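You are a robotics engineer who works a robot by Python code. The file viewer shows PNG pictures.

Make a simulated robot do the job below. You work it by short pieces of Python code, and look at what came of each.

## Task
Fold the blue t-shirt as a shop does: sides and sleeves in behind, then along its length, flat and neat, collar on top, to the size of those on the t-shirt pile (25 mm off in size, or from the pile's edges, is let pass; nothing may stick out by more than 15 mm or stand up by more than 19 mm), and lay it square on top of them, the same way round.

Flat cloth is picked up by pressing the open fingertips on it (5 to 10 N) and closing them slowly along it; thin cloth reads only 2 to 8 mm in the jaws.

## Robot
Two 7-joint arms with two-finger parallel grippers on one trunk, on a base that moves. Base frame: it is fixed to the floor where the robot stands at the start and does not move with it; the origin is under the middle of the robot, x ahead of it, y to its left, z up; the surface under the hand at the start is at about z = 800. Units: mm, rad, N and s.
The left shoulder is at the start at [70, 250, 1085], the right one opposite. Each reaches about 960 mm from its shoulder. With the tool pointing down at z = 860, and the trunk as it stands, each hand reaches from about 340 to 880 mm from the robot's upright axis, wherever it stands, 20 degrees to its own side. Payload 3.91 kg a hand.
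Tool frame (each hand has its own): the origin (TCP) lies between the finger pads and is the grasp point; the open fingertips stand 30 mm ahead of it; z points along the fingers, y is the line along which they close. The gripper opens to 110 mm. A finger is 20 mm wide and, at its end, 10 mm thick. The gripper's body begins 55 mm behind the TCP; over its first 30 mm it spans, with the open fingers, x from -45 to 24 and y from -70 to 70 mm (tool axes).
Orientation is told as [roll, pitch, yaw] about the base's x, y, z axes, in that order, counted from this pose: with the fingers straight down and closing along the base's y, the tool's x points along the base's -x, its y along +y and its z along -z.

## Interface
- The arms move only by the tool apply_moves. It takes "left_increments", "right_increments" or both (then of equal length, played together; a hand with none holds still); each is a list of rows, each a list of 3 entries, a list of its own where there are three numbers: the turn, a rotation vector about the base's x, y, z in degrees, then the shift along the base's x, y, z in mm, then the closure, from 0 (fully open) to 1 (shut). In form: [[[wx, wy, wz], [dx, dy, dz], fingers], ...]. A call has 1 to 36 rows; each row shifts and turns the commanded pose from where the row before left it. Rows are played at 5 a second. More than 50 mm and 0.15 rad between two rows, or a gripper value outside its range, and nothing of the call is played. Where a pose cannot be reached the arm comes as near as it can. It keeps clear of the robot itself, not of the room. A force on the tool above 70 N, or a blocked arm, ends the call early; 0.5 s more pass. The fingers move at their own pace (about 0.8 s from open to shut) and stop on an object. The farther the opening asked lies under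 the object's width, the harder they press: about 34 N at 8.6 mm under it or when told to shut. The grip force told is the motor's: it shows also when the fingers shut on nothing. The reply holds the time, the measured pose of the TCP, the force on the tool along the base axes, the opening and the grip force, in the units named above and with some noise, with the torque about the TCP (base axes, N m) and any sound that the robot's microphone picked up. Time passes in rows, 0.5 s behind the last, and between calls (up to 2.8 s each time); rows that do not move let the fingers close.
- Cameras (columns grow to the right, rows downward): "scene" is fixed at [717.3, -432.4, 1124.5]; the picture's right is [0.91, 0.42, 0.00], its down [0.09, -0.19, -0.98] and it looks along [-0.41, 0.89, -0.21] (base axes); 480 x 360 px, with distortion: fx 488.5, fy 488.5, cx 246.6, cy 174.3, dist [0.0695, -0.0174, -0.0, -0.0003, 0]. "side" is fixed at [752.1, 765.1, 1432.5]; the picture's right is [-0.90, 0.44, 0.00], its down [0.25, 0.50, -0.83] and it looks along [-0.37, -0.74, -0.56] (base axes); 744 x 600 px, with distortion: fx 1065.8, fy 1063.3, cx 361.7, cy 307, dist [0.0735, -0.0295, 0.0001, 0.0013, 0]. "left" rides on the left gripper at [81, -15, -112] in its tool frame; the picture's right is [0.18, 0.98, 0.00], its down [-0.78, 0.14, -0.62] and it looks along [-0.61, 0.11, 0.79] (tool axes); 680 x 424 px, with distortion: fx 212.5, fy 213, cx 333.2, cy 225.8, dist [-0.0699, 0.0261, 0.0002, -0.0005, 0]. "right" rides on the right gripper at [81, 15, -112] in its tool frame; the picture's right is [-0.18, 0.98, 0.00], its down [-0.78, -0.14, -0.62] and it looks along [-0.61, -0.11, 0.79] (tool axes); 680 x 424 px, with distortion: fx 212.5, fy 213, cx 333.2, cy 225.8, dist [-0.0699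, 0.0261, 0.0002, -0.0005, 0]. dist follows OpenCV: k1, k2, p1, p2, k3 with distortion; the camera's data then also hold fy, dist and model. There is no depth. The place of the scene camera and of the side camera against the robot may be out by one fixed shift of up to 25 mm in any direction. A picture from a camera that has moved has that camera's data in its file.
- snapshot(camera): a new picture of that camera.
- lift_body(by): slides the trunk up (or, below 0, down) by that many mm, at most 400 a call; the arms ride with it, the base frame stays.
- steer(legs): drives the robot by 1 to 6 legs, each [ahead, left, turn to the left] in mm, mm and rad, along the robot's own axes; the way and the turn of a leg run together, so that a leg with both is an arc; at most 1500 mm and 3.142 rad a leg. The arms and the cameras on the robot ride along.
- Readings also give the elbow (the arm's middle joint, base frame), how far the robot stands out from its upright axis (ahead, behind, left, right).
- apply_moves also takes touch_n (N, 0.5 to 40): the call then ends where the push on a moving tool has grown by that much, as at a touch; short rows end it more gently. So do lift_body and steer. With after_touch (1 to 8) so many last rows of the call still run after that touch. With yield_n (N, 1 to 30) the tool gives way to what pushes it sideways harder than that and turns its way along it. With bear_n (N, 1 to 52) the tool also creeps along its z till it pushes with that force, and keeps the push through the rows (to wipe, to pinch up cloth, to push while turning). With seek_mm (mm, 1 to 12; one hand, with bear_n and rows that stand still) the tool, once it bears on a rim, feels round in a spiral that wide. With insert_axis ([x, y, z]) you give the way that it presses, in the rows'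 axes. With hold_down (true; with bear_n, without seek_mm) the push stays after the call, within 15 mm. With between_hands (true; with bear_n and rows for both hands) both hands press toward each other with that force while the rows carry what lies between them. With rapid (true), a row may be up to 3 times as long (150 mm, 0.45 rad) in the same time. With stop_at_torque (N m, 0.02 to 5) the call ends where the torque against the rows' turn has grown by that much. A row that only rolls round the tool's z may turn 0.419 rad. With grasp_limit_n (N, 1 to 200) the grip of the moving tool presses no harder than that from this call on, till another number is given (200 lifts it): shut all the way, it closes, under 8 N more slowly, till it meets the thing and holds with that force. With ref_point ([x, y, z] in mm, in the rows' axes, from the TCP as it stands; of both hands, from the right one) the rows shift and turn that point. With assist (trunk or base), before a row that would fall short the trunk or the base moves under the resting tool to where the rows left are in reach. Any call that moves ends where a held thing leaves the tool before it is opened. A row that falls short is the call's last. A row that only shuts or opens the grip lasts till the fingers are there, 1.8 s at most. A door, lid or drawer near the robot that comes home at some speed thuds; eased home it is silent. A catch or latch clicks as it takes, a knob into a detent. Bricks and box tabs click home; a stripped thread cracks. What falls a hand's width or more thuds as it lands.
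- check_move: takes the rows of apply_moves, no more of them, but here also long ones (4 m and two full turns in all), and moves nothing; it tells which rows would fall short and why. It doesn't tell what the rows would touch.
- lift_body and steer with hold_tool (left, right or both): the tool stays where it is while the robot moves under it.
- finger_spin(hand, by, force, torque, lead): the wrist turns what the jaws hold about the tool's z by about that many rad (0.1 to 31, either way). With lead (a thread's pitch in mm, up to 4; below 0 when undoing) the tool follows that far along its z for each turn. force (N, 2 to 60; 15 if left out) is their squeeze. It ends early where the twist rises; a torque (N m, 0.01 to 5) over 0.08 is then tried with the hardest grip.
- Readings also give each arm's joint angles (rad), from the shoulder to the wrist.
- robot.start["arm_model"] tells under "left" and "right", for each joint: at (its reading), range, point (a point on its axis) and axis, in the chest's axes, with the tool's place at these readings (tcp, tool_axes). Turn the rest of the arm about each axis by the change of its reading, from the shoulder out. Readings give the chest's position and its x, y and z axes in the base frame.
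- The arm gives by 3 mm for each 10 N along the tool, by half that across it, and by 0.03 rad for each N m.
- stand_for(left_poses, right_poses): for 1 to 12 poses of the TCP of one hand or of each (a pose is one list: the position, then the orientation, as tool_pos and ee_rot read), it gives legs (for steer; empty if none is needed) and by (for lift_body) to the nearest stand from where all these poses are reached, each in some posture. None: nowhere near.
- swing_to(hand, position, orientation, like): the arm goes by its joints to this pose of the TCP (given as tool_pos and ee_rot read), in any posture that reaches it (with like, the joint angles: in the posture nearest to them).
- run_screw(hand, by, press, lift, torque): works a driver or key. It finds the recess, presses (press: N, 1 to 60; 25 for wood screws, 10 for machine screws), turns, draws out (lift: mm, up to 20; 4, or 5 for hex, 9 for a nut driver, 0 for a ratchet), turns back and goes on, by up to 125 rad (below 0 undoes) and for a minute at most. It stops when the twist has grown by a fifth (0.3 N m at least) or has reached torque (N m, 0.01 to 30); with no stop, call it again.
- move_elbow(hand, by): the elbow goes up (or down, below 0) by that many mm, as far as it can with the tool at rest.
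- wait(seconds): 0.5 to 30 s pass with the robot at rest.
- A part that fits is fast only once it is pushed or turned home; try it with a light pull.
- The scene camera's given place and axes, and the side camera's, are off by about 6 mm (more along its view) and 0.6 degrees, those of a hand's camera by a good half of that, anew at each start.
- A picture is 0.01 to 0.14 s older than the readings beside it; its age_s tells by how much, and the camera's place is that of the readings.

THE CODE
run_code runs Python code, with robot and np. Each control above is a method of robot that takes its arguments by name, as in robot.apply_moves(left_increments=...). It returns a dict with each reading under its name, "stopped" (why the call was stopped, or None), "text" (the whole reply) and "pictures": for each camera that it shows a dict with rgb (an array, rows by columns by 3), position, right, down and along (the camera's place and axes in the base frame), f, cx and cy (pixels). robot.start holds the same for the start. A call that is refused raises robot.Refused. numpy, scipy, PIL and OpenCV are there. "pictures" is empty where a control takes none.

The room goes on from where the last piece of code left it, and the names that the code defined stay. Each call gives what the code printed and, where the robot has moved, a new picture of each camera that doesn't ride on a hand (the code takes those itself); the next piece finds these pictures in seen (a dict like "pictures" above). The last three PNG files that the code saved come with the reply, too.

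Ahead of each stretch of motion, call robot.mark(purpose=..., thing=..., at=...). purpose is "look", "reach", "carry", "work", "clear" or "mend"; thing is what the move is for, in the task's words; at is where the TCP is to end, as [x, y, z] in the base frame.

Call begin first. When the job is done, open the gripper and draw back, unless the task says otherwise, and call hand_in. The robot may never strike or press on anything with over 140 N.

Request:
begin()

```text
The code runs in /workdir/runs/start0.
clock: 0.0
left_tool_pos: [495.3, 505.4, 1056.4]
left_ee_rot: [-0.004, -0.008, 0.002]
left_contact_force: [0.0, 0.0, 0.0]
left_ft_torque: [0.0, 0.0, 0.0]
left_finger_gap: 109.8
left_grasp_force: 0.1
left_joint angles: [2.47, 1.318, -2.196, 1.778, 1.819, -1.765, 0.421]
left_elbow: [151.0, 632.9, 1169.1]
right_tool_pos: [572.5, -15.1, 1131.4]
right_ee_rot: [-0.003, 0.0, 0.002]
right_contact_force: [0.0, 0.0, 0.0]
right_ft_torque: [0.0, 0.0, 0.0]
right_finger_gap: 109.8
right_grasp_force: 0.0
right_joint angles: [2.061, 0.298, -1.634, 1.466, -1.115, 1.7, -1.962]
right_elbow: [413.0, -349.1, 1267.0]
trunk travel left (down, up): [-520.0, 420.0]
robot x, y, heading: [-1.5, 1.4, 0.001]
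stands out: [620.0, 290.0, 710.0, 420.0]
chest position: [3.9, 1.8, 1085.1]
chest axes: [[1.0, 0.0, -0.0035], [0.0, 1.0, -0.0017], [0.0035, 0.0017, 1.0]]
at 0 s; pictures: scene, side
```

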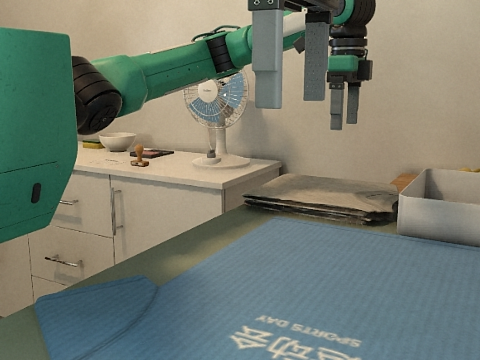

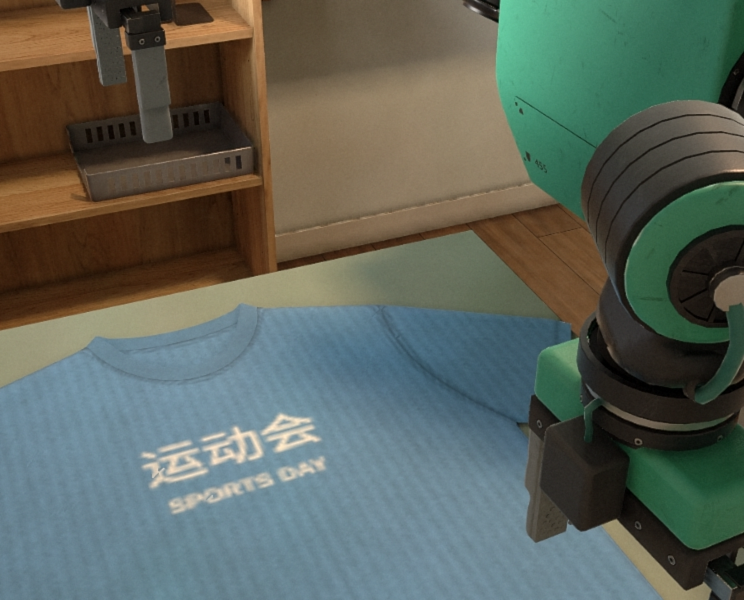

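```python
from PIL import Image
import json
print(robot.start.keys())
print(robot.start['arm_model'])
P={}
for c in ['left','right','scene','side']:
    r=robot.snapshot(camera=c)
    p=r['pictures'][c]; P[c]=p
    print(c,{k:v for k,v in p.items() if k!='rgb'})
    if c in('left','right'):
        im=Image.fromarray(p['rgb']); im=im.resize((im.width*2,im.height*2),Image.LANCZOS); im.save(f'{c}0.png')
```

```text
dict_keys(['stopped', 'text', 'clock', 'left_tool_pos', 'left_ee_rot', 'left_contact_force', 'left_ft_torque', 'left_finger_gap', 'left_grasp_force', 'left_joint angles', 'left_elbow', 'right_tool_pos', 'right_ee_rot', 'right_contact_force', 'right_ft_torque', 'right_finger_gap', 'right_grasp_force', 'right_joint angles', 'right_elbow', 'trunk travel left (down, up)', 'robot x, y, heading', 'stands out', 'chest position', 'chest axes', 'pictures', 'arm_model'])
{'left': {'at': [2.46929, 1.31755, -2.19528, 1.77779, 1.81881, -1.7654, 0.4201], 'range': [[-1.15192, 2.96706], [-0.40143, 2.56563], [-2.56563, 2.56563], [0.03491, 2.51327], [-2.86234, 2.86234], [-2.00713, 2.00713], [-3.00197, 3.00197]], 'point': [[66.2, 172.6, 0.9], [66.2, 248.2, 1.0], [84.8, 364.3, 24.8], [147.2, 631.2, 85.3], [260.0, 602.2, 114.8], [484.8, 502.0, 166.9], [485.6, 501.9, 111.9]], 'axis': [[0.0, -1.0, -0.0017], [-0.7846, -0.001, 0.62], [-0.1554, -0.9678, -0.1982], [0.2855, 0.1481, -0.9469], [-0.8936, 0.3983, -0.2072], [-0.4059, -0.9139, -0.006], [-0.0154, 0.0003, 0.9999]], 'slides': [False, False, False, False, False, False, False], 'tcp': [487.7, 501.9, -23.1], 'tool_axes': [[-0.9999, -0.0021, -0.0154], [-0.0021, 1.0, -0.0003], [0.0154, -0.0003, -0.9999]]}, 'right': {'at': [2.06123, 0.29897, -1.6338, 1.4666, -1.11561, 1.70047, -1.96088], 'range': [[-1.15192, 2.96706], [-0.40143, 2.56563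], [-2.56563, 2.56563], [0.03491, 2.51327], [-2.86234, 2.86234], [-2.00713, 2.00713], [-3.00197, 3.00197]], 'point': [[66.2, -176.2, 0.3], [66.2, -251.8, 0.1], [167.2, -287.2, 54.4], [408.5, -350.8, 182.9], [469.0, -250.0, 207.3], [563.3, -19.1, 240.5], [563.6, -19.1, 185.5]], 'axis': [[0.0, -1.0, -0.0017], [0.474, 0.0015, -0.8805], [0.8415, -0.2952, 0.4525], [-0.4568, 0.0587, 0.8877], [0.3745, 0.9178, 0.132], [-0.9255, 0.3786, -0.006], [0.0066, 0.0003, -1.0]], 'slides': [False, False, False, False, False, False, False], 'tcp': [564.5, -19.1, 50.5], 'tool_axes': [[-1.0, -0.0018, -0.0066], [-0.0018, 1.0, 0.0003], [0.0066, 0.0003, -1.0]]}}
left {'position': array([ 413.3,  490.6, 1167.1]), 'right': array([-0.1804,  0.9836, -0.0053]), 'down': array([0.7708, 0.1447, 0.6204]), 'along': array([ 0.6111,  0.1077, -0.7842]), 'f': 212.5, 'cx': 333.2, 'cy': 225.8, 'fy': 213.0, 'dist': array([-0.0699,  0.0261,  0.0002, -0.0005,  0.    ]), 'model': 'radial', 'age_s': 0.042}
right {'position': array([ 4.9150e+02, -4.0000e-01,  1.2436e+03]), 'right': array([ 0.1765,  0.9843, -0.0039]), 'down': array([ 0.7767, -0.1368,  0.6148]), 'along': array([ 0.6046, -0.1116, -0.7887]), 'f': 212.5, 'cx': 333.2, 'cy': 225.8, 'fy': 213.0, 'dist': array([-0.0699,  0.0261,  0.0002, -0.0005,  0.    ]), 'model': 'radial', 'age_s': 0.026}
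scene {'position': array([ 717.3, -432.4, 1124.5]), 'right': array([0.9084, 0.418 , 0.    ]), 'down': array([ 0.0876, -0.1904, -0.9778]), 'along': array([-0.4087,  0.8883, -0.2096]), 'f': 488.5, 'cx': 246.6, 'cy': 174.3, 'fy': 488.5, 'dist': array([ 0.0695, -0.0174, -0.    , -0.0003,  0.    ]), 'model': 'radial', 'age_s': 0.029}
side {'position': array([ 752.1,  765.1, 1432.5]), 'right': array([-0.8962,  0.4437,  0.    ]), 'down': array([ 0.2496,  0.5042, -0.8267]), 'along': array([-0.3668, -0.7409, -0.5626]), 'f': 1065.8, 'cx': 361.7, 'cy': 307.0, 'fy': 1063.3, 'dist': array([ 0.0735, -0.0295,  0.0001,  0.0013,  0.    ]), 'model': 'radial', 'age_s': 0.054}
at 0 s; pictures: left0.png, right0.png
```

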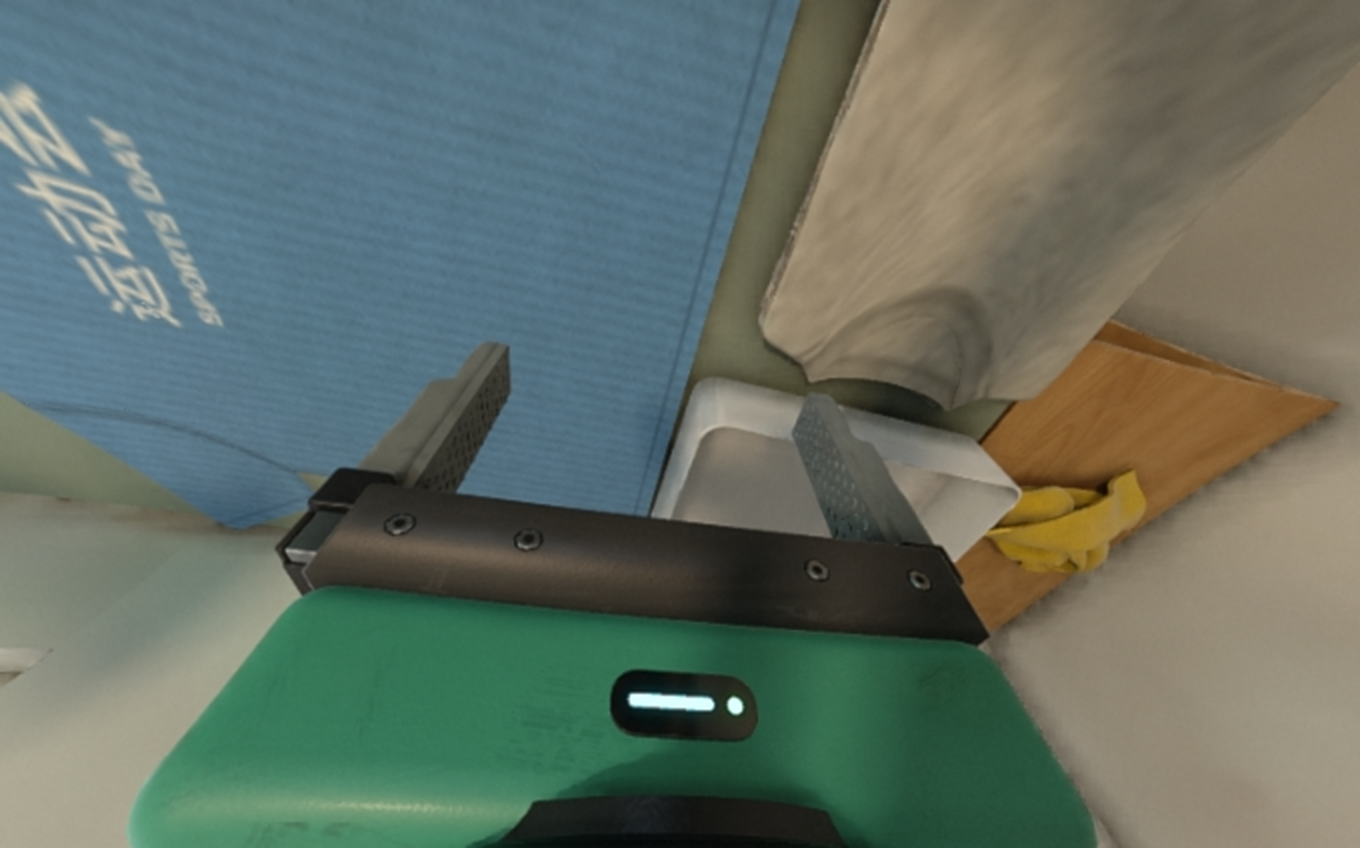

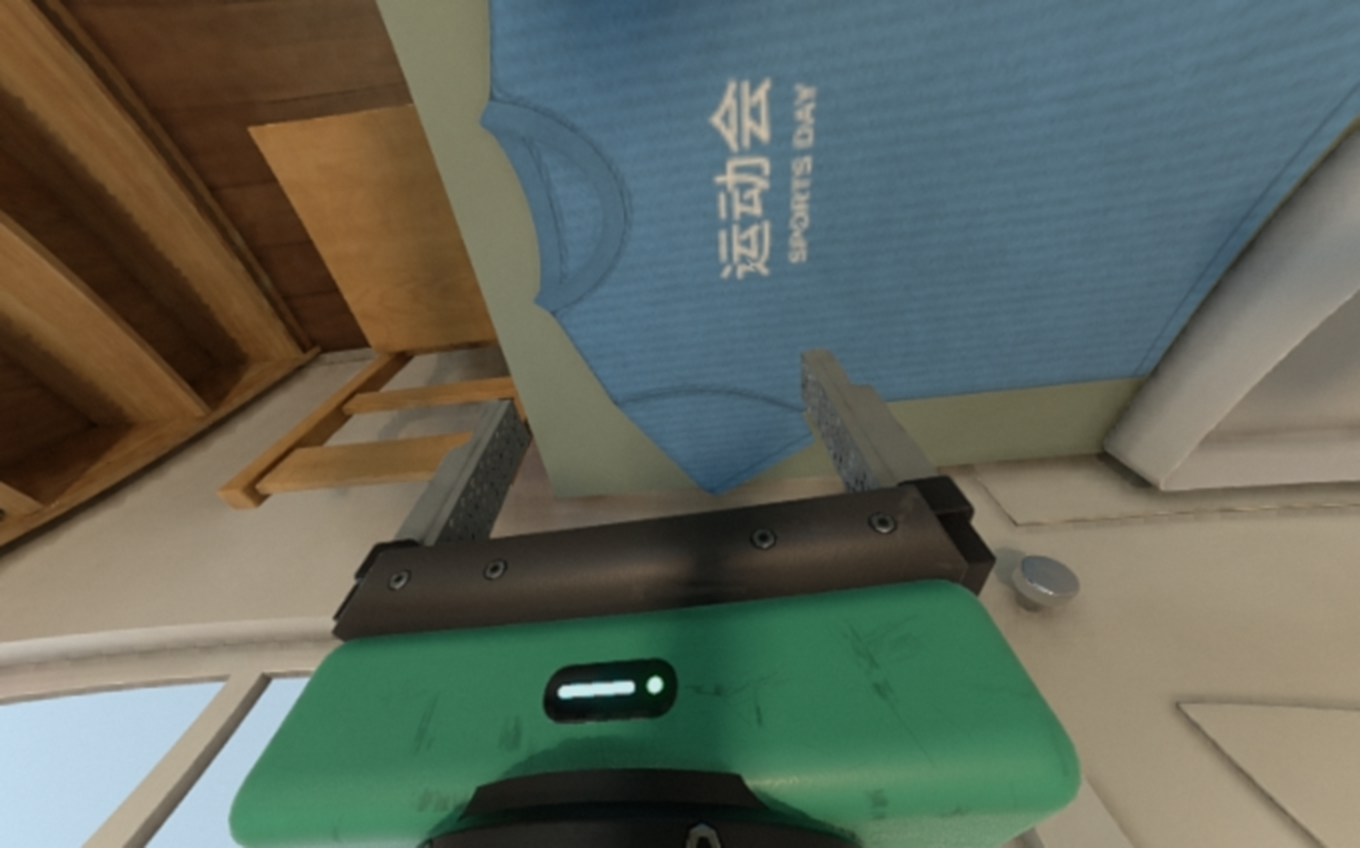

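```python
import cv2
from PIL import ImageDraw
def proj(p,X):
    X=np.asarray(X,float); d=X-p['position']
    x=d@p['right']; y=d@p['down']; z=d@p['along']
    zz=np.where(z>1e-3,z,np.nan)
    a=x/zz;b=y/zz; k1,k2,p1,p2,k3=p['dist']; r2=a*a+b*b
    f=1+k1*r2+k2*r2**2+k3*r2**3
    ad=a*f+2*p1*a*b+p2*(r2+2*a*a); bd=b*f+p1*(r2+2*b*b)+2*p2*a*b
    lim = 4.5 if p['f']<300 else 0.7
    u=np.where(r2<lim,p['f']*ad+p['cx'],np.nan); v=np.where(r2<lim,p.get('fy',p['f'])*bd+p['cy'],np.nan)
    return np.stack([u,v],-1)
def ray(p,uv):
    K=np.array([[p['f'],0,p['cx']],[0,p.get('fy',p['f']),p['cy']],[0,0,1]])
    n=cv2.undistortPointsIter(np.array([[uv]],float),K,np.array(p['dist'],float),None,None,(3,100,1e-9))[0,0]
    d=n[0]*p['right']+n[1]*p['down']+p['along']; return d/np.linalg.norm(d)
def hit(p,uv,z=800):
    d=ray(p,uv); t=(z-p['position'][2])/d[2]; return p['position']+t*d
def tri(obs):
    A=np.zeros((3,3));b=np.zeros(3)
    for p,uv in obs:
        d=ray(p,uv);M=np.eye(3)-np.outer(d,d);A+=M;b+=M@p['position']
    X=np.linalg.solve(A,b)
    return X,[np.linalg.norm(np.cross(X-p['position'],ray(p,uv))) for p,uv in obs]
def ortho(p,z=800,xr=(150,1250),yr=(-500,950),s=1.0,grid=100,name=None):
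    # up = +x, left = +y
    xs=np.arange(xr[1],xr[0],-1/s); ys=np.arange(yr[1],yr[0],-1/s)
    Xg,Yg=np.meshgrid(xs,ys,indexing='ij')
    uv=proj(p,np.stack([Xg,Yg,np.full_like(Xg,z)],-1)); uv=np.nan_to_num(uv,nan=-10).astype(np.float32)
    o=cv2.remap(np.ascontiguousarray(p['rgb']),uv[...,0],uv[...,1],cv2.INTER_CUBIC)
    im=Image.fromarray(o)
    if grid:
        d=ImageDraw.Draw(im,'RGBA')
        for x in range(int(np.ceil(xr[0]/grid))*grid,int(xr[1])+1,grid):
            v=(xr[1]-x)*s; d.line([(0,v),(im.width,v)],fill=(255,255,0,70)); d.text((2,v+1),str(x),fill=(255,255,0,255))
        for y in range(int(np.ceil(yr[0]/grid))*grid,int(yr[1])+1,grid):
            u=(yr[1]-y)*s; d.line([(u,0),(u,im.height)],fill=(255,255,0,70)); d.text((u+2,2),str(y),fill=(255,255,0,255))
    if name: im.save(name)
    return im
for c in ['left','right','side']:
    ortho(P[c],name=f'o_{c}.png')
```

```text
at 0 s; pictures: o_left.png, o_right.png, o_side.png
```

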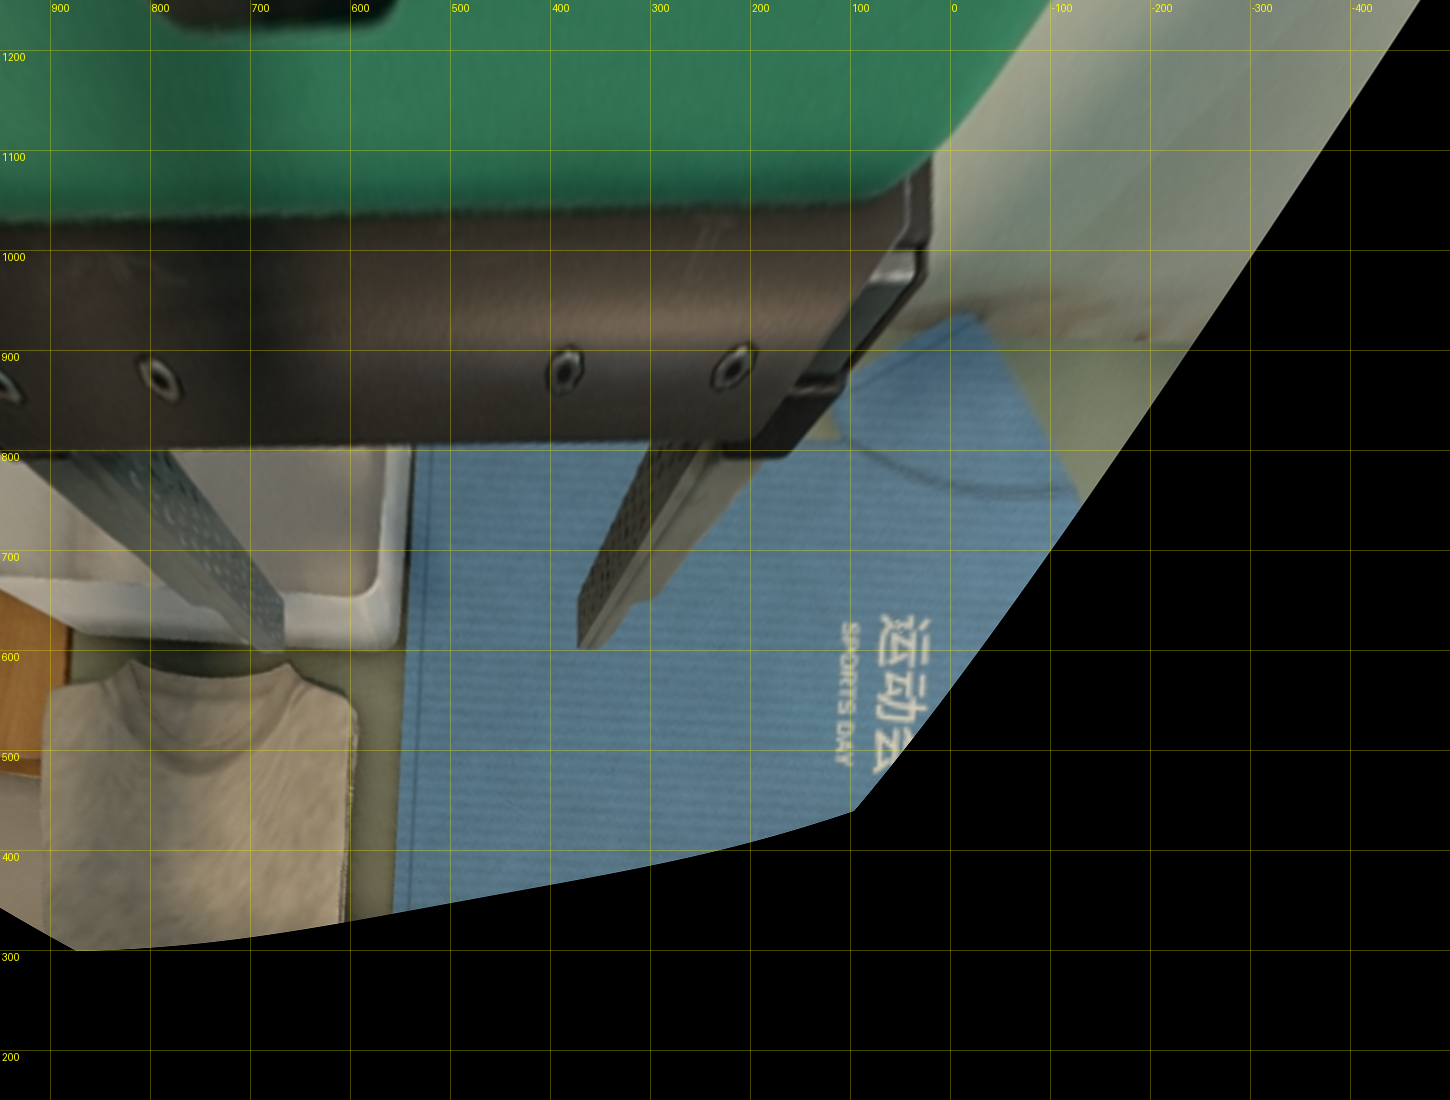

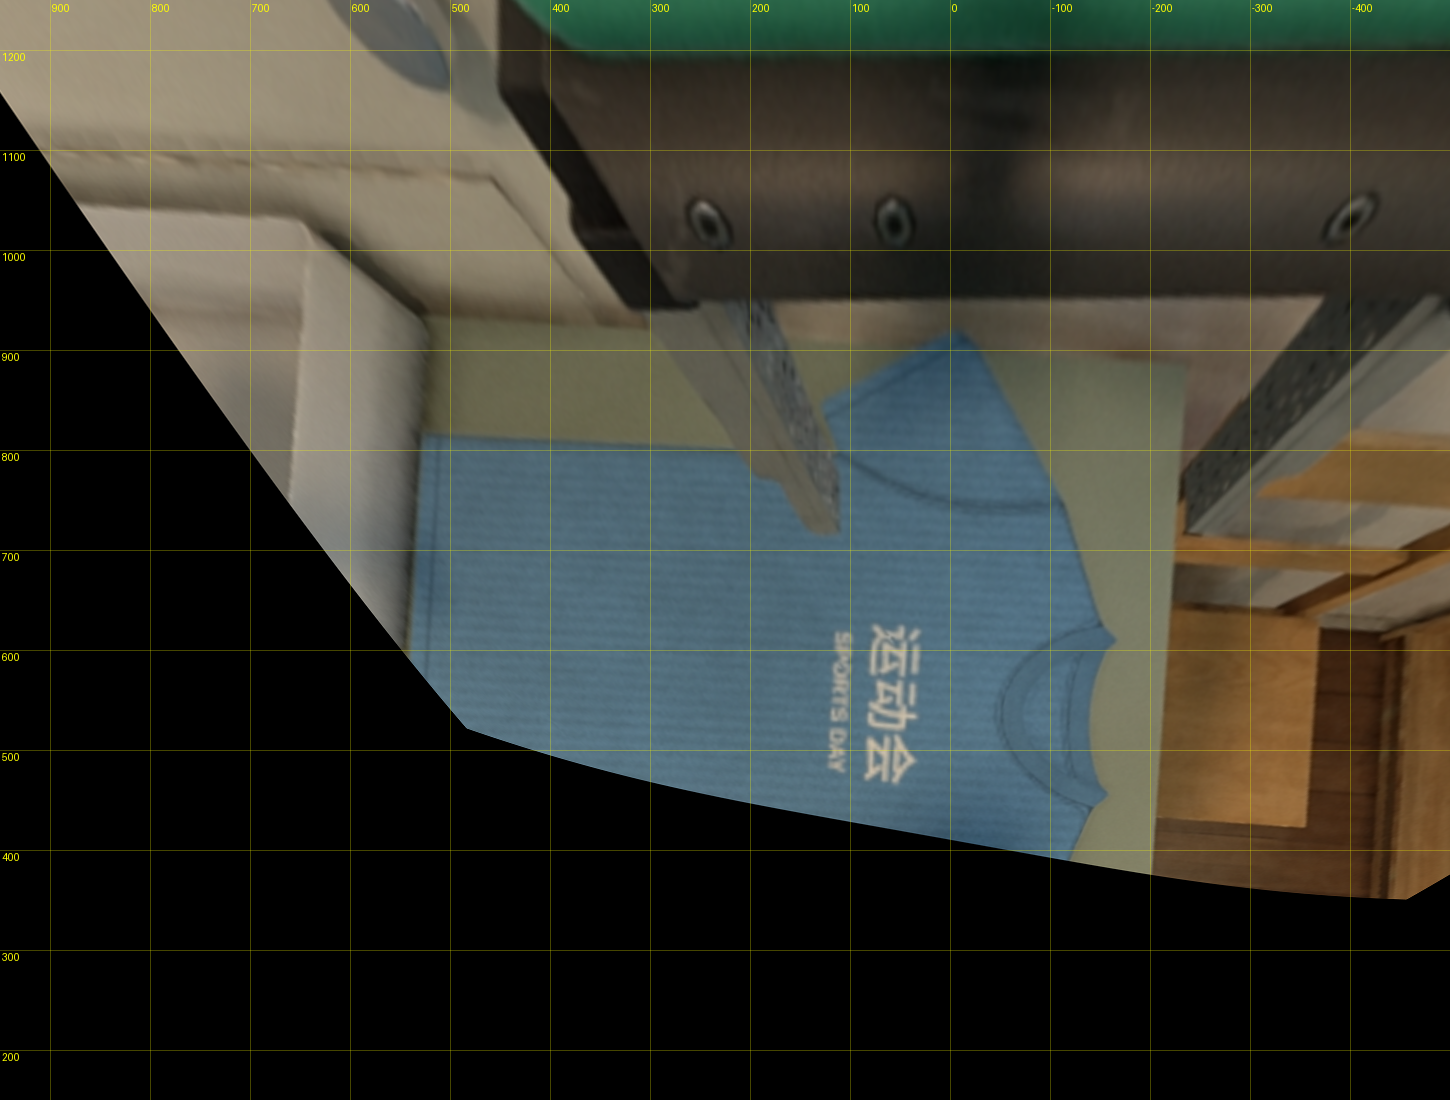

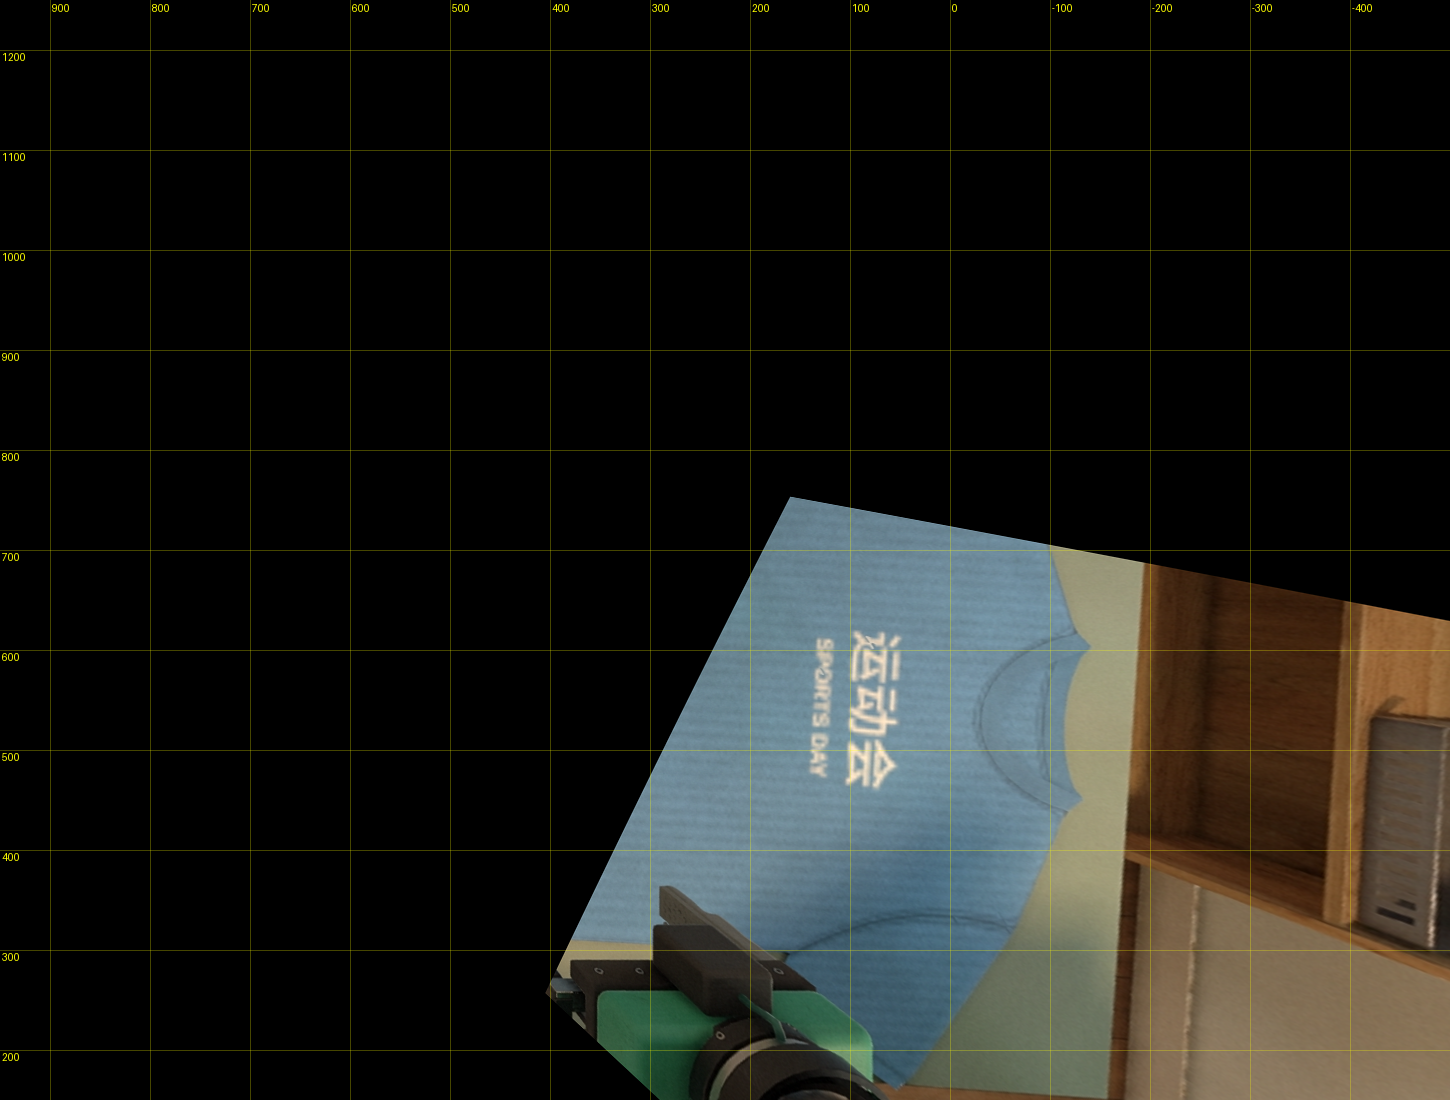

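```python
def crop(p,box,k,name,grid=20):
    im=Image.fromarray(p['rgb']).crop(box); im=im.resize((im.width*k,im.height*k),Image.BICUBIC)
    if grid:
        d=ImageDraw.Draw(im,'RGBA')
        for u in range(int(np.ceil(box[0]/grid))*grid,box[2],grid):
            x=(u-box[0]+.5)*k; d.line([(x,0),(x,im.height)],fill=(255,255,0,50)); d.text((x+2,2),str(u),fill=(255,255,0,255))
        for v in range(int(np.ceil(box[1]/grid))*grid,box[3],grid):
            y=(v-box[1]+.5)*k; d.line([(0,y),(im.width,y)],fill=(255,255,0,50)); d.text((2,y+1),str(v),fill=(255,255,0,255))
    im.save(name); return im
crop(P['scene'],(220,150,480,270),6,'a.png')
crop(P['left'],(330,0,680,300),4,'b.png')
ortho(P['scene'],xr=(50,1000),yr=(-300,1100),name='c.png')
```

```text
at 0 s; pictures: a.png, b.png, c.png
```

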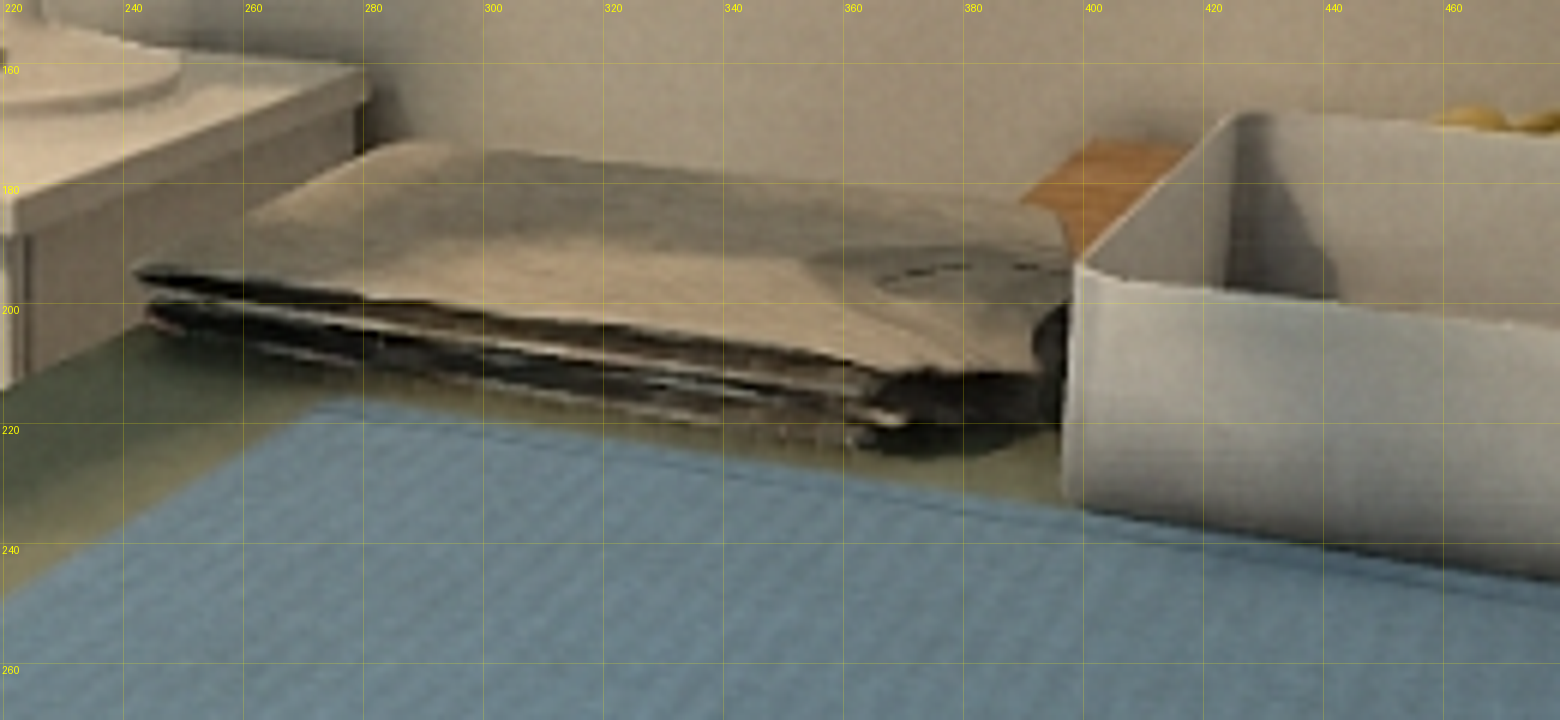

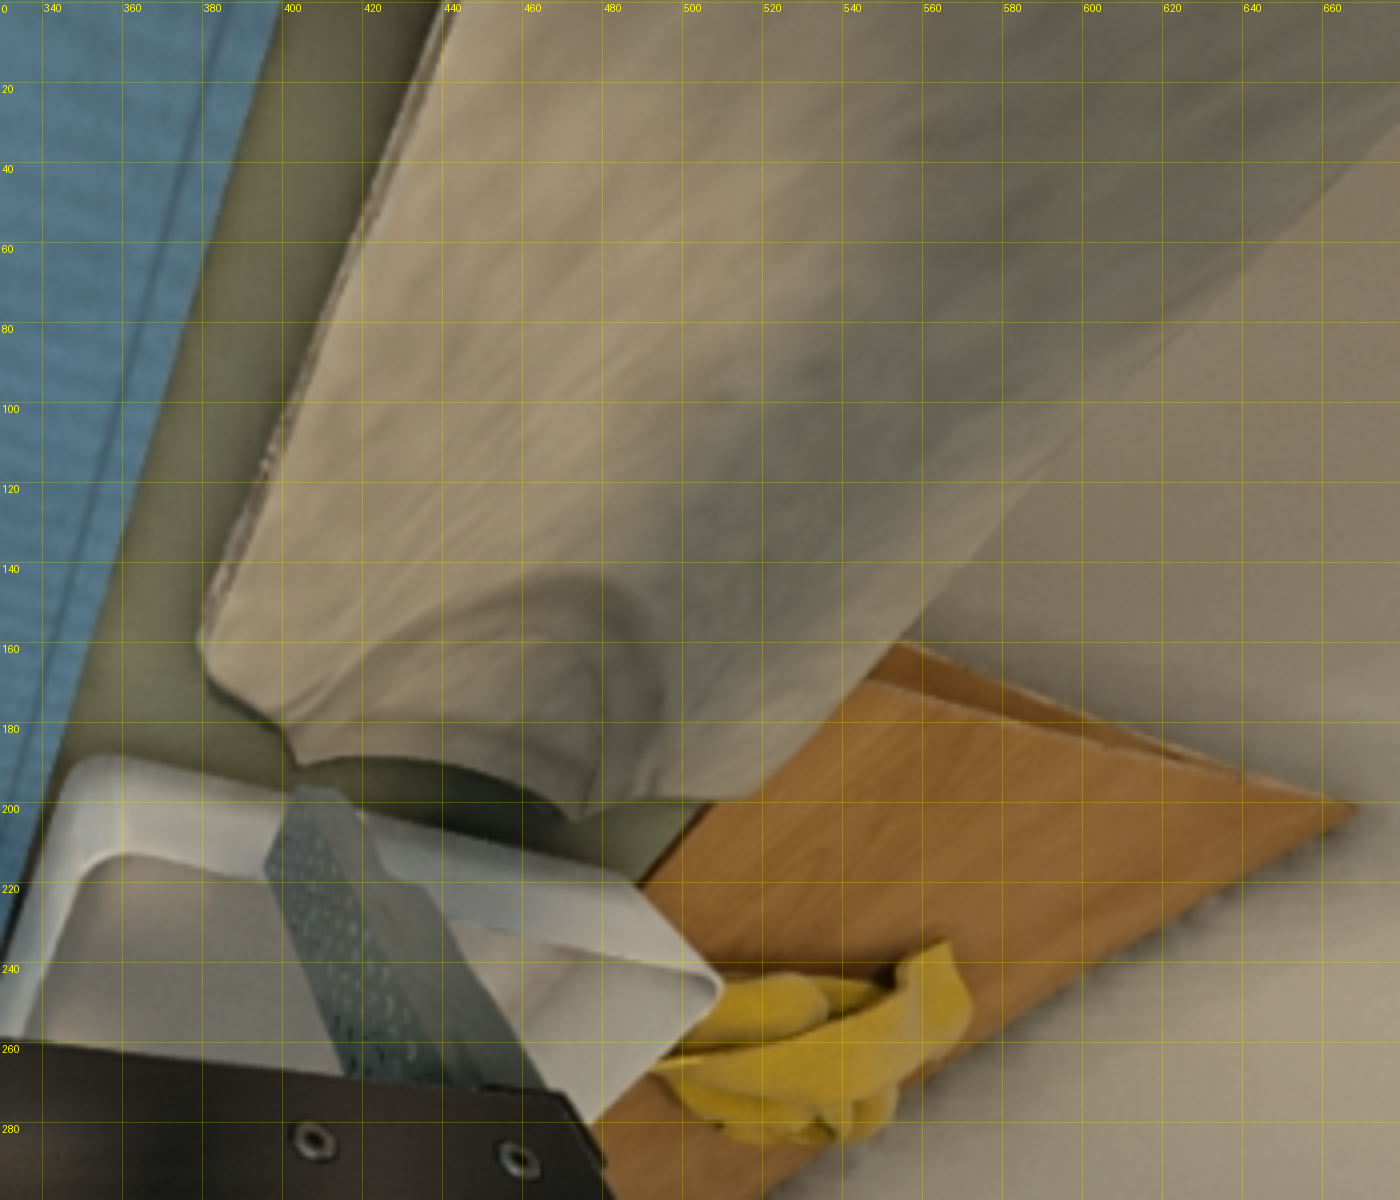

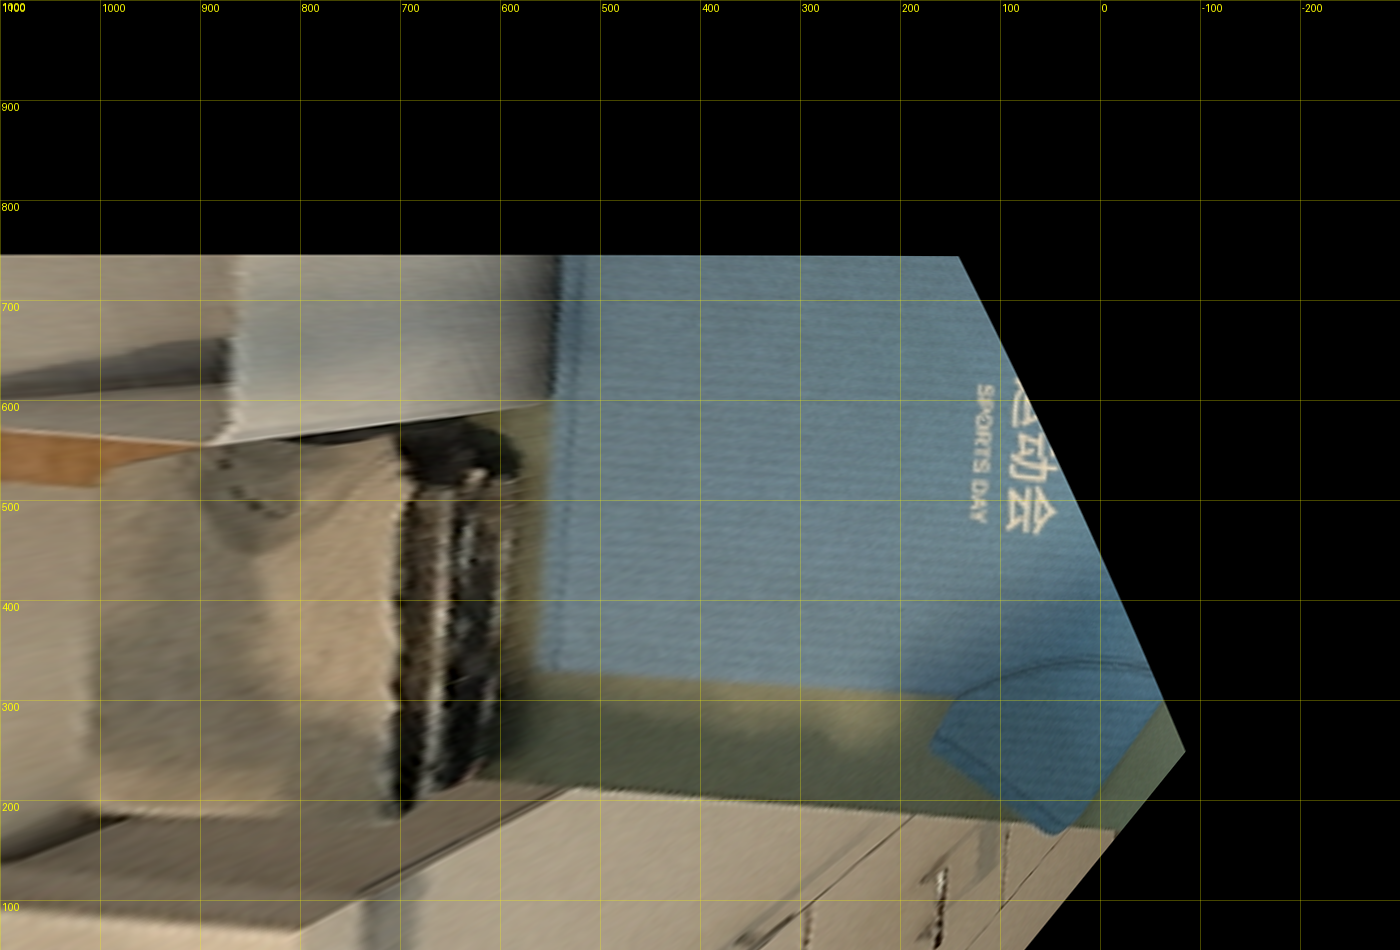

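```python
np.set_printoptions(precision=1,suppress=True,linewidth=160)
for z in (750,800,850,900):
    print(z,hit(P['scene'],(222,183),z),hit(P['scene'],(281,160),z),hit(P['scene'],(75,165),z))
crop(P['right'],(220,0,680,270),3,'a.png')
crop(P['left'],(0,0,400,280),4,'b.png')
crop(P['scene'],(0,200,480,360),3,'c.png')
print('bin rim corner',tri([(P['scene'],(398.5,193.5)),(P['left'],(352,215))]))
print('bin rim far corner',tri([(P['scene'],(424,168.5)),(P['left'],(509,245))]))
print('pile shoulder corner',tri([(P['scene'],(366,212)),(P['left'],(381,168))]))
print('pile neck front',tri([(P['scene'],(353.5,193.5)),(P['left'],(482,144))]))
print('pile far shoulder',tri([(P['scene'],(389,183)),(P['left'],(516,199))]))
```

```text
750 [-29.8 992.7 750. ] [  -1.4 1478.1  750. ] [-706.6 1029.8  750. ]
800 [ 69.9 802.5 800. ] [  94.6 1223.   800. ] [-516.5  834.6  800. ]
850 [169.7 612.2 850. ] [190.5 968.  850. ] [-326.4  639.4  850. ]
900 [269.4 421.9 900. ] [286.5 712.9 900. ] [-136.3  444.2  900. ]
bin rim corner (array([599.5, 553.5, 885.7]), [np.float64(4.713827758352067), np.float64(4.713827758352011)])
bin rim far corner (array([616.6, 866.9, 880. ]), [np.float64(3.521329811622108), np.float64(3.521329811622095)])
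pile shoulder corner (array([533.6, 591. , 829. ]), [np.float64(6.631298818141902), np.float64(6.6312988181418095)])
pile neck front (array([468.6, 742. , 825.7]), [np.float64(1.6459724357614078), np.float64(1.645972435761414)])
pile far shoulder (array([538.6, 851.8, 838.7]), [np.float64(5.9529093391463705), np.float64(5.9529093391464585)])
at 0 s; pictures: a.png, b.png, c.png
```

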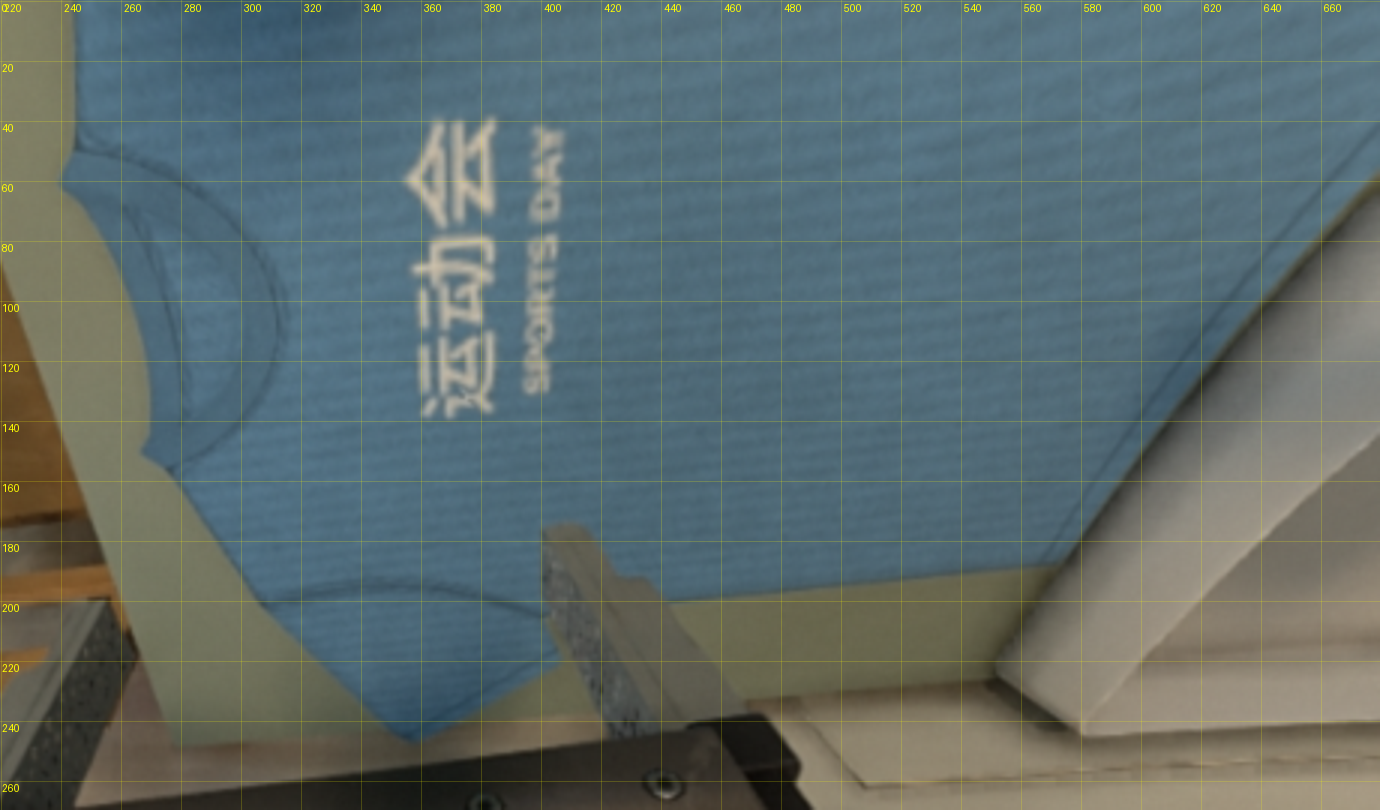

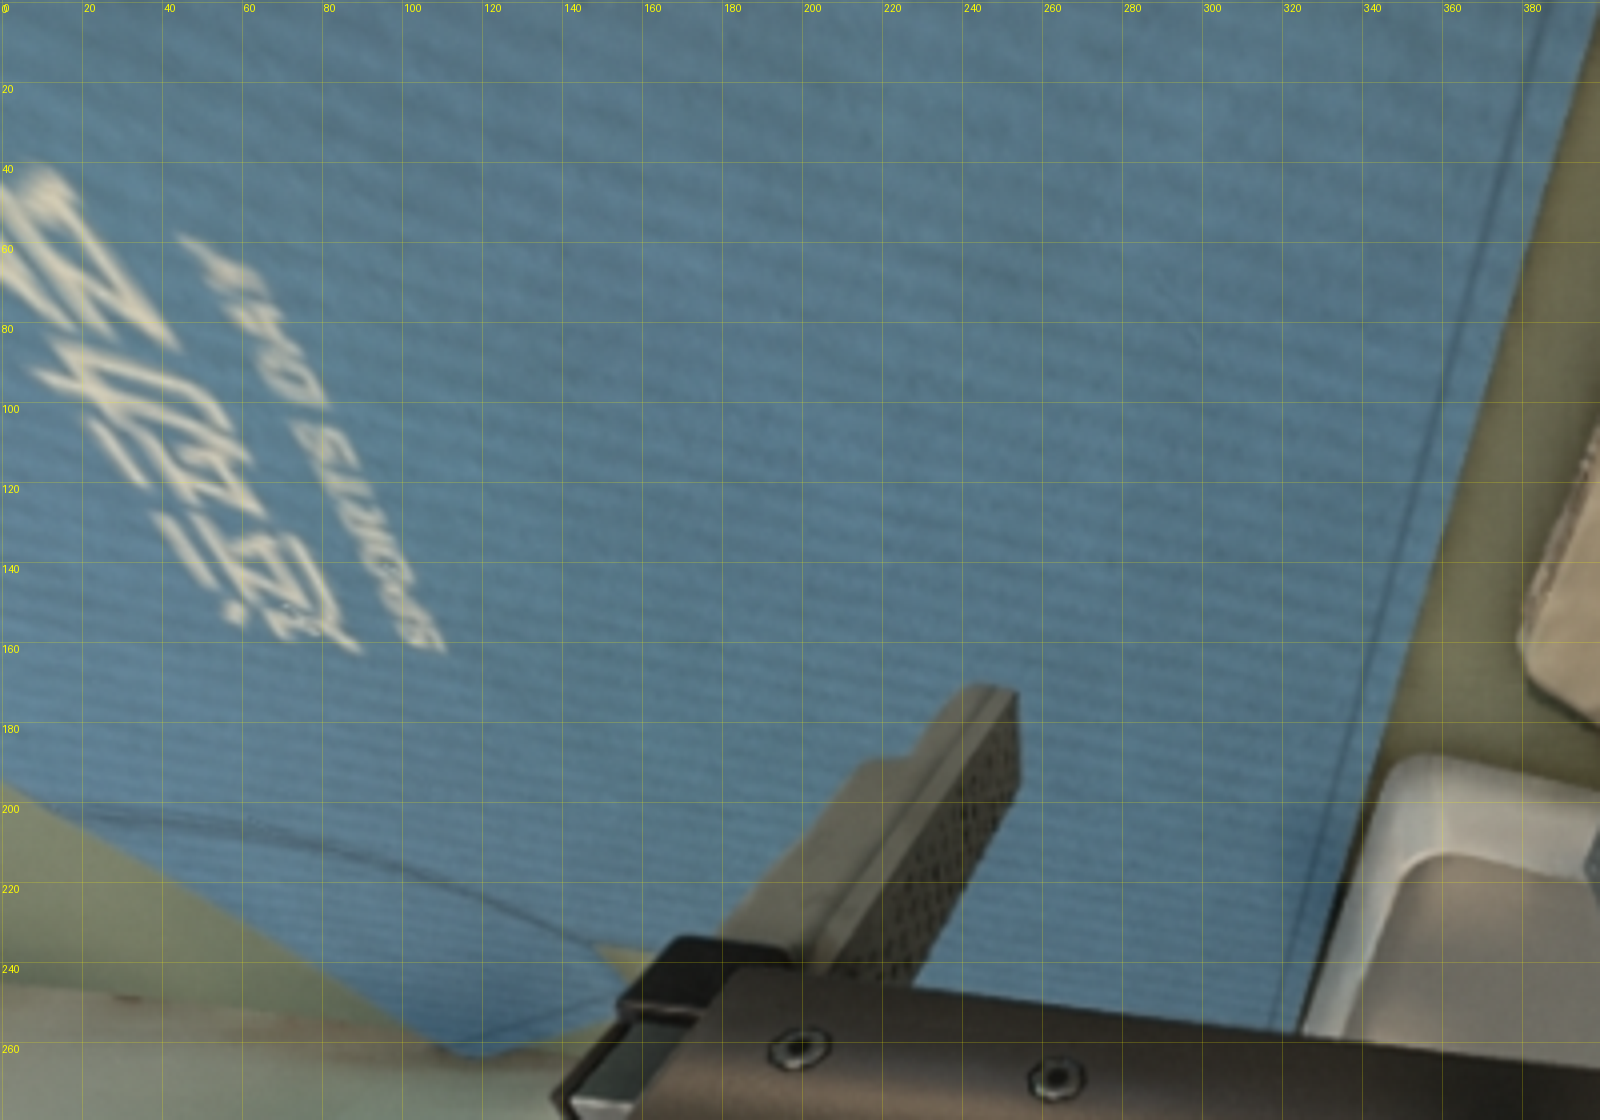

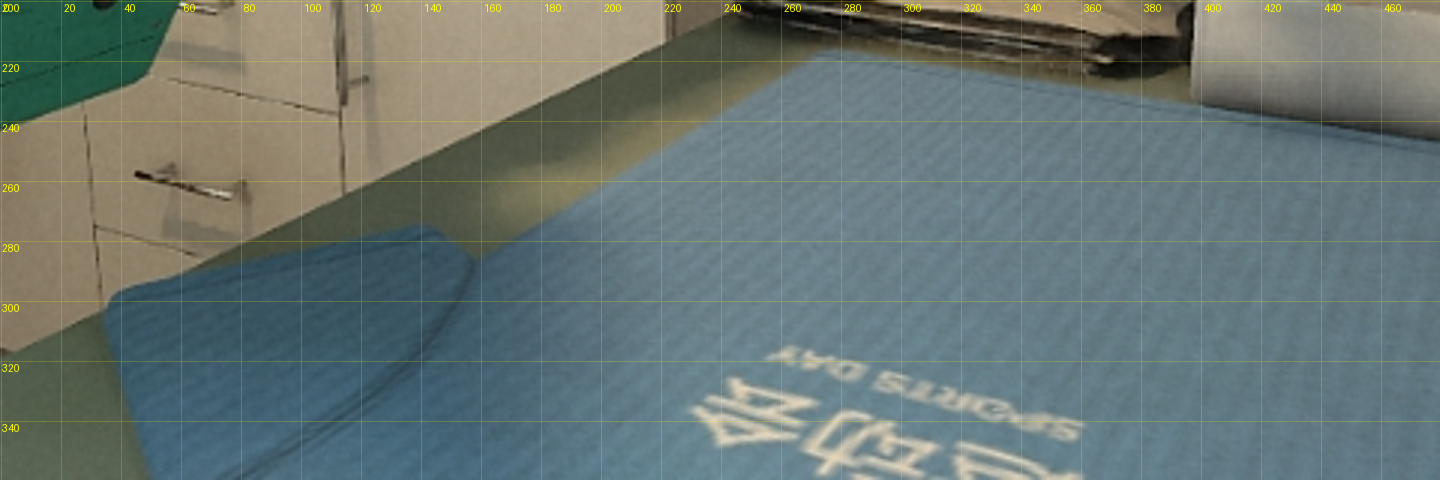

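```python
from scipy.spatial.transform import Rotation as Rot
from scipy.optimize import least_squares
R_,L_,S_,D_=P['right'],P['left'],P['scene'],P['side']
for nm,obs in {'hui corner':[(R_,(384.5,38.5)),(L_,(11,42)),(D_,(321,441))],
   'yun corner':[(R_,(383.5,137.5)),(L_,(90,163)),(D_,(149,487))],
   'S':[(R_,(402,131)),(L_,(110.5,163)),(D_,(171,514))],
   'far sleeve tip':[(R_,(357,247)),(L_,(116,264.5))]}.items():
    print(nm,tri(obs[:2]),[hit(p,uv,803) for p,uv in obs])
pts={'tipN':(R_,(239,61)),'tipF':(R_,(266.5,150.5)),'neckN':(R_,(244,48)),'neckF':(R_,(275.5,156.5)),'shN':(R_,(244.5,2)),'shF':(R_,(307,201.5)),'slvF':(R_,(357,247)),'slvF2':(R_,(406,220)),'hemF':(R_,(573,188)),'sideF':(R_,(443,200.5)),'hemR':(R_,(678,58)),
'hemL1':(L_,(399,1)),'hemL2':(L_,(345,186)),'hemL3':(L_,(324,257)),'armF':(L_,(148,236)),
'hemN':(S_,(275,216)),'armN':(S_,(158,286)),'slvN2':(S_,(142,274.5)),'hemS':(S_,(398,234)),
'D tipF':(D_,(97,336)),'D tipN':(D_,(243,304)),'D shN':(D_,(380,305)),'D slvN':(D_,(571,322)),'D armN':(D_,(519,424)),'D side':(D_,(660,598))}
for k,(p,uv) in pts.items(): print(k,hit(p,uv,803))
print('pile')
for uv in [(381,168),(404,190.5),(474,204),(516,199),(443,1),(679,35),(600,108)]: print(uv,hit(L_,uv,830))
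for uv in [(242,195),(285,173.5),(366,212),(389,183)]: print(uv,hit(S_,uv,830))
```

```text
hui corner (array([473.2,  84.3, 809.1]), [np.float64(2.3864759932186397), np.float64(2.3864759932187227)]) [array([470.6,  85.1, 803. ]), array([476.6,  77.8, 803. ]), array([467.7, 109.4, 803. ])]
yun corner (array([628.4,  76.7, 806.6]), [np.float64(3.463486762467747), np.float64(3.463486762467897)]) [array([626. ,  76.4, 803. ]), array([634.5,  72. , 803. ]), array([620.6,  97.8, 803. ])]
S (array([621.6, 113.3, 806.6]), [np.float64(3.328527229529379), np.float64(3.328527229529333)]) [array([619.3, 113.3, 803. ]), array([627.5, 109.1, 803. ]), array([613.9, 136.1, 803. ])]
far sleeve tip (array([923.6,  -7.8, 804.7]), [np.float64(6.63519576695212), np.float64(6.63519576695212)]) [array([916.4,  -9.4, 803. ]), array([937.2, -14.7, 803. ])]
tipN [ 456.  -156.9  803. ]
tipF [ 609.4 -164.7  803. ]
neckN [ 441.5 -141.4  803. ]
neckF [ 625.2 -150.3  803. ]
shN [ 392.6 -118.   803. ]
shF [ 745. -112.  803.]
slvF [916.4  -9.4 803. ]
slvF2 [843.3 126.4 803. ]
hemF [816.1 524.2 803. ]
sideF [798.8 215.2 803. ]
hemR [591.9 537.7 803. ]
hemL1 [338.7 556.8 803. ]
hemL2 [597.9 545.3 803. ]
hemL3 [797.9 535.9 803. ]
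armF [808.7 112.8 803. ]
hemN [335.  551.1 803. ]
armN [306.  140.5 803. ]
slvN2 [258.1 165.5 803. ]
hemS [601.2 541.  803. ]
D tipF [ 603.4 -135.5  803. ]
D tipN [ 451.3 -124.4  803. ]
D shN [322.8 -58.7 803. ]
D slvN [161.6  55.8 803. ]
D armN [298.  167.4 803. ]
D side [314.1 379.5 803. ]
pile
(381, 168) [540.  593.4 830. ]
(404, 190.5) [572.9 647.6 830. ]
(474, 204) [574.  792.2 830. ]
(516, 199) [548.1 866.7 830. ]
(443, 1) [335.4 600.7 830. ]
(679, 35) [328.2 877.4 830. ]
(600, 108) [393.8 874.5 830. ]
(242, 195) [232.1 595.7 830. ]
(285, 173.5) [239.5 872.3 830. ]
(366, 212) [530.2 576.4 830. ]
(389, 183) [530.7 873.4 830. ]
at 0 s; pictures: none, as the robot has not moved
```

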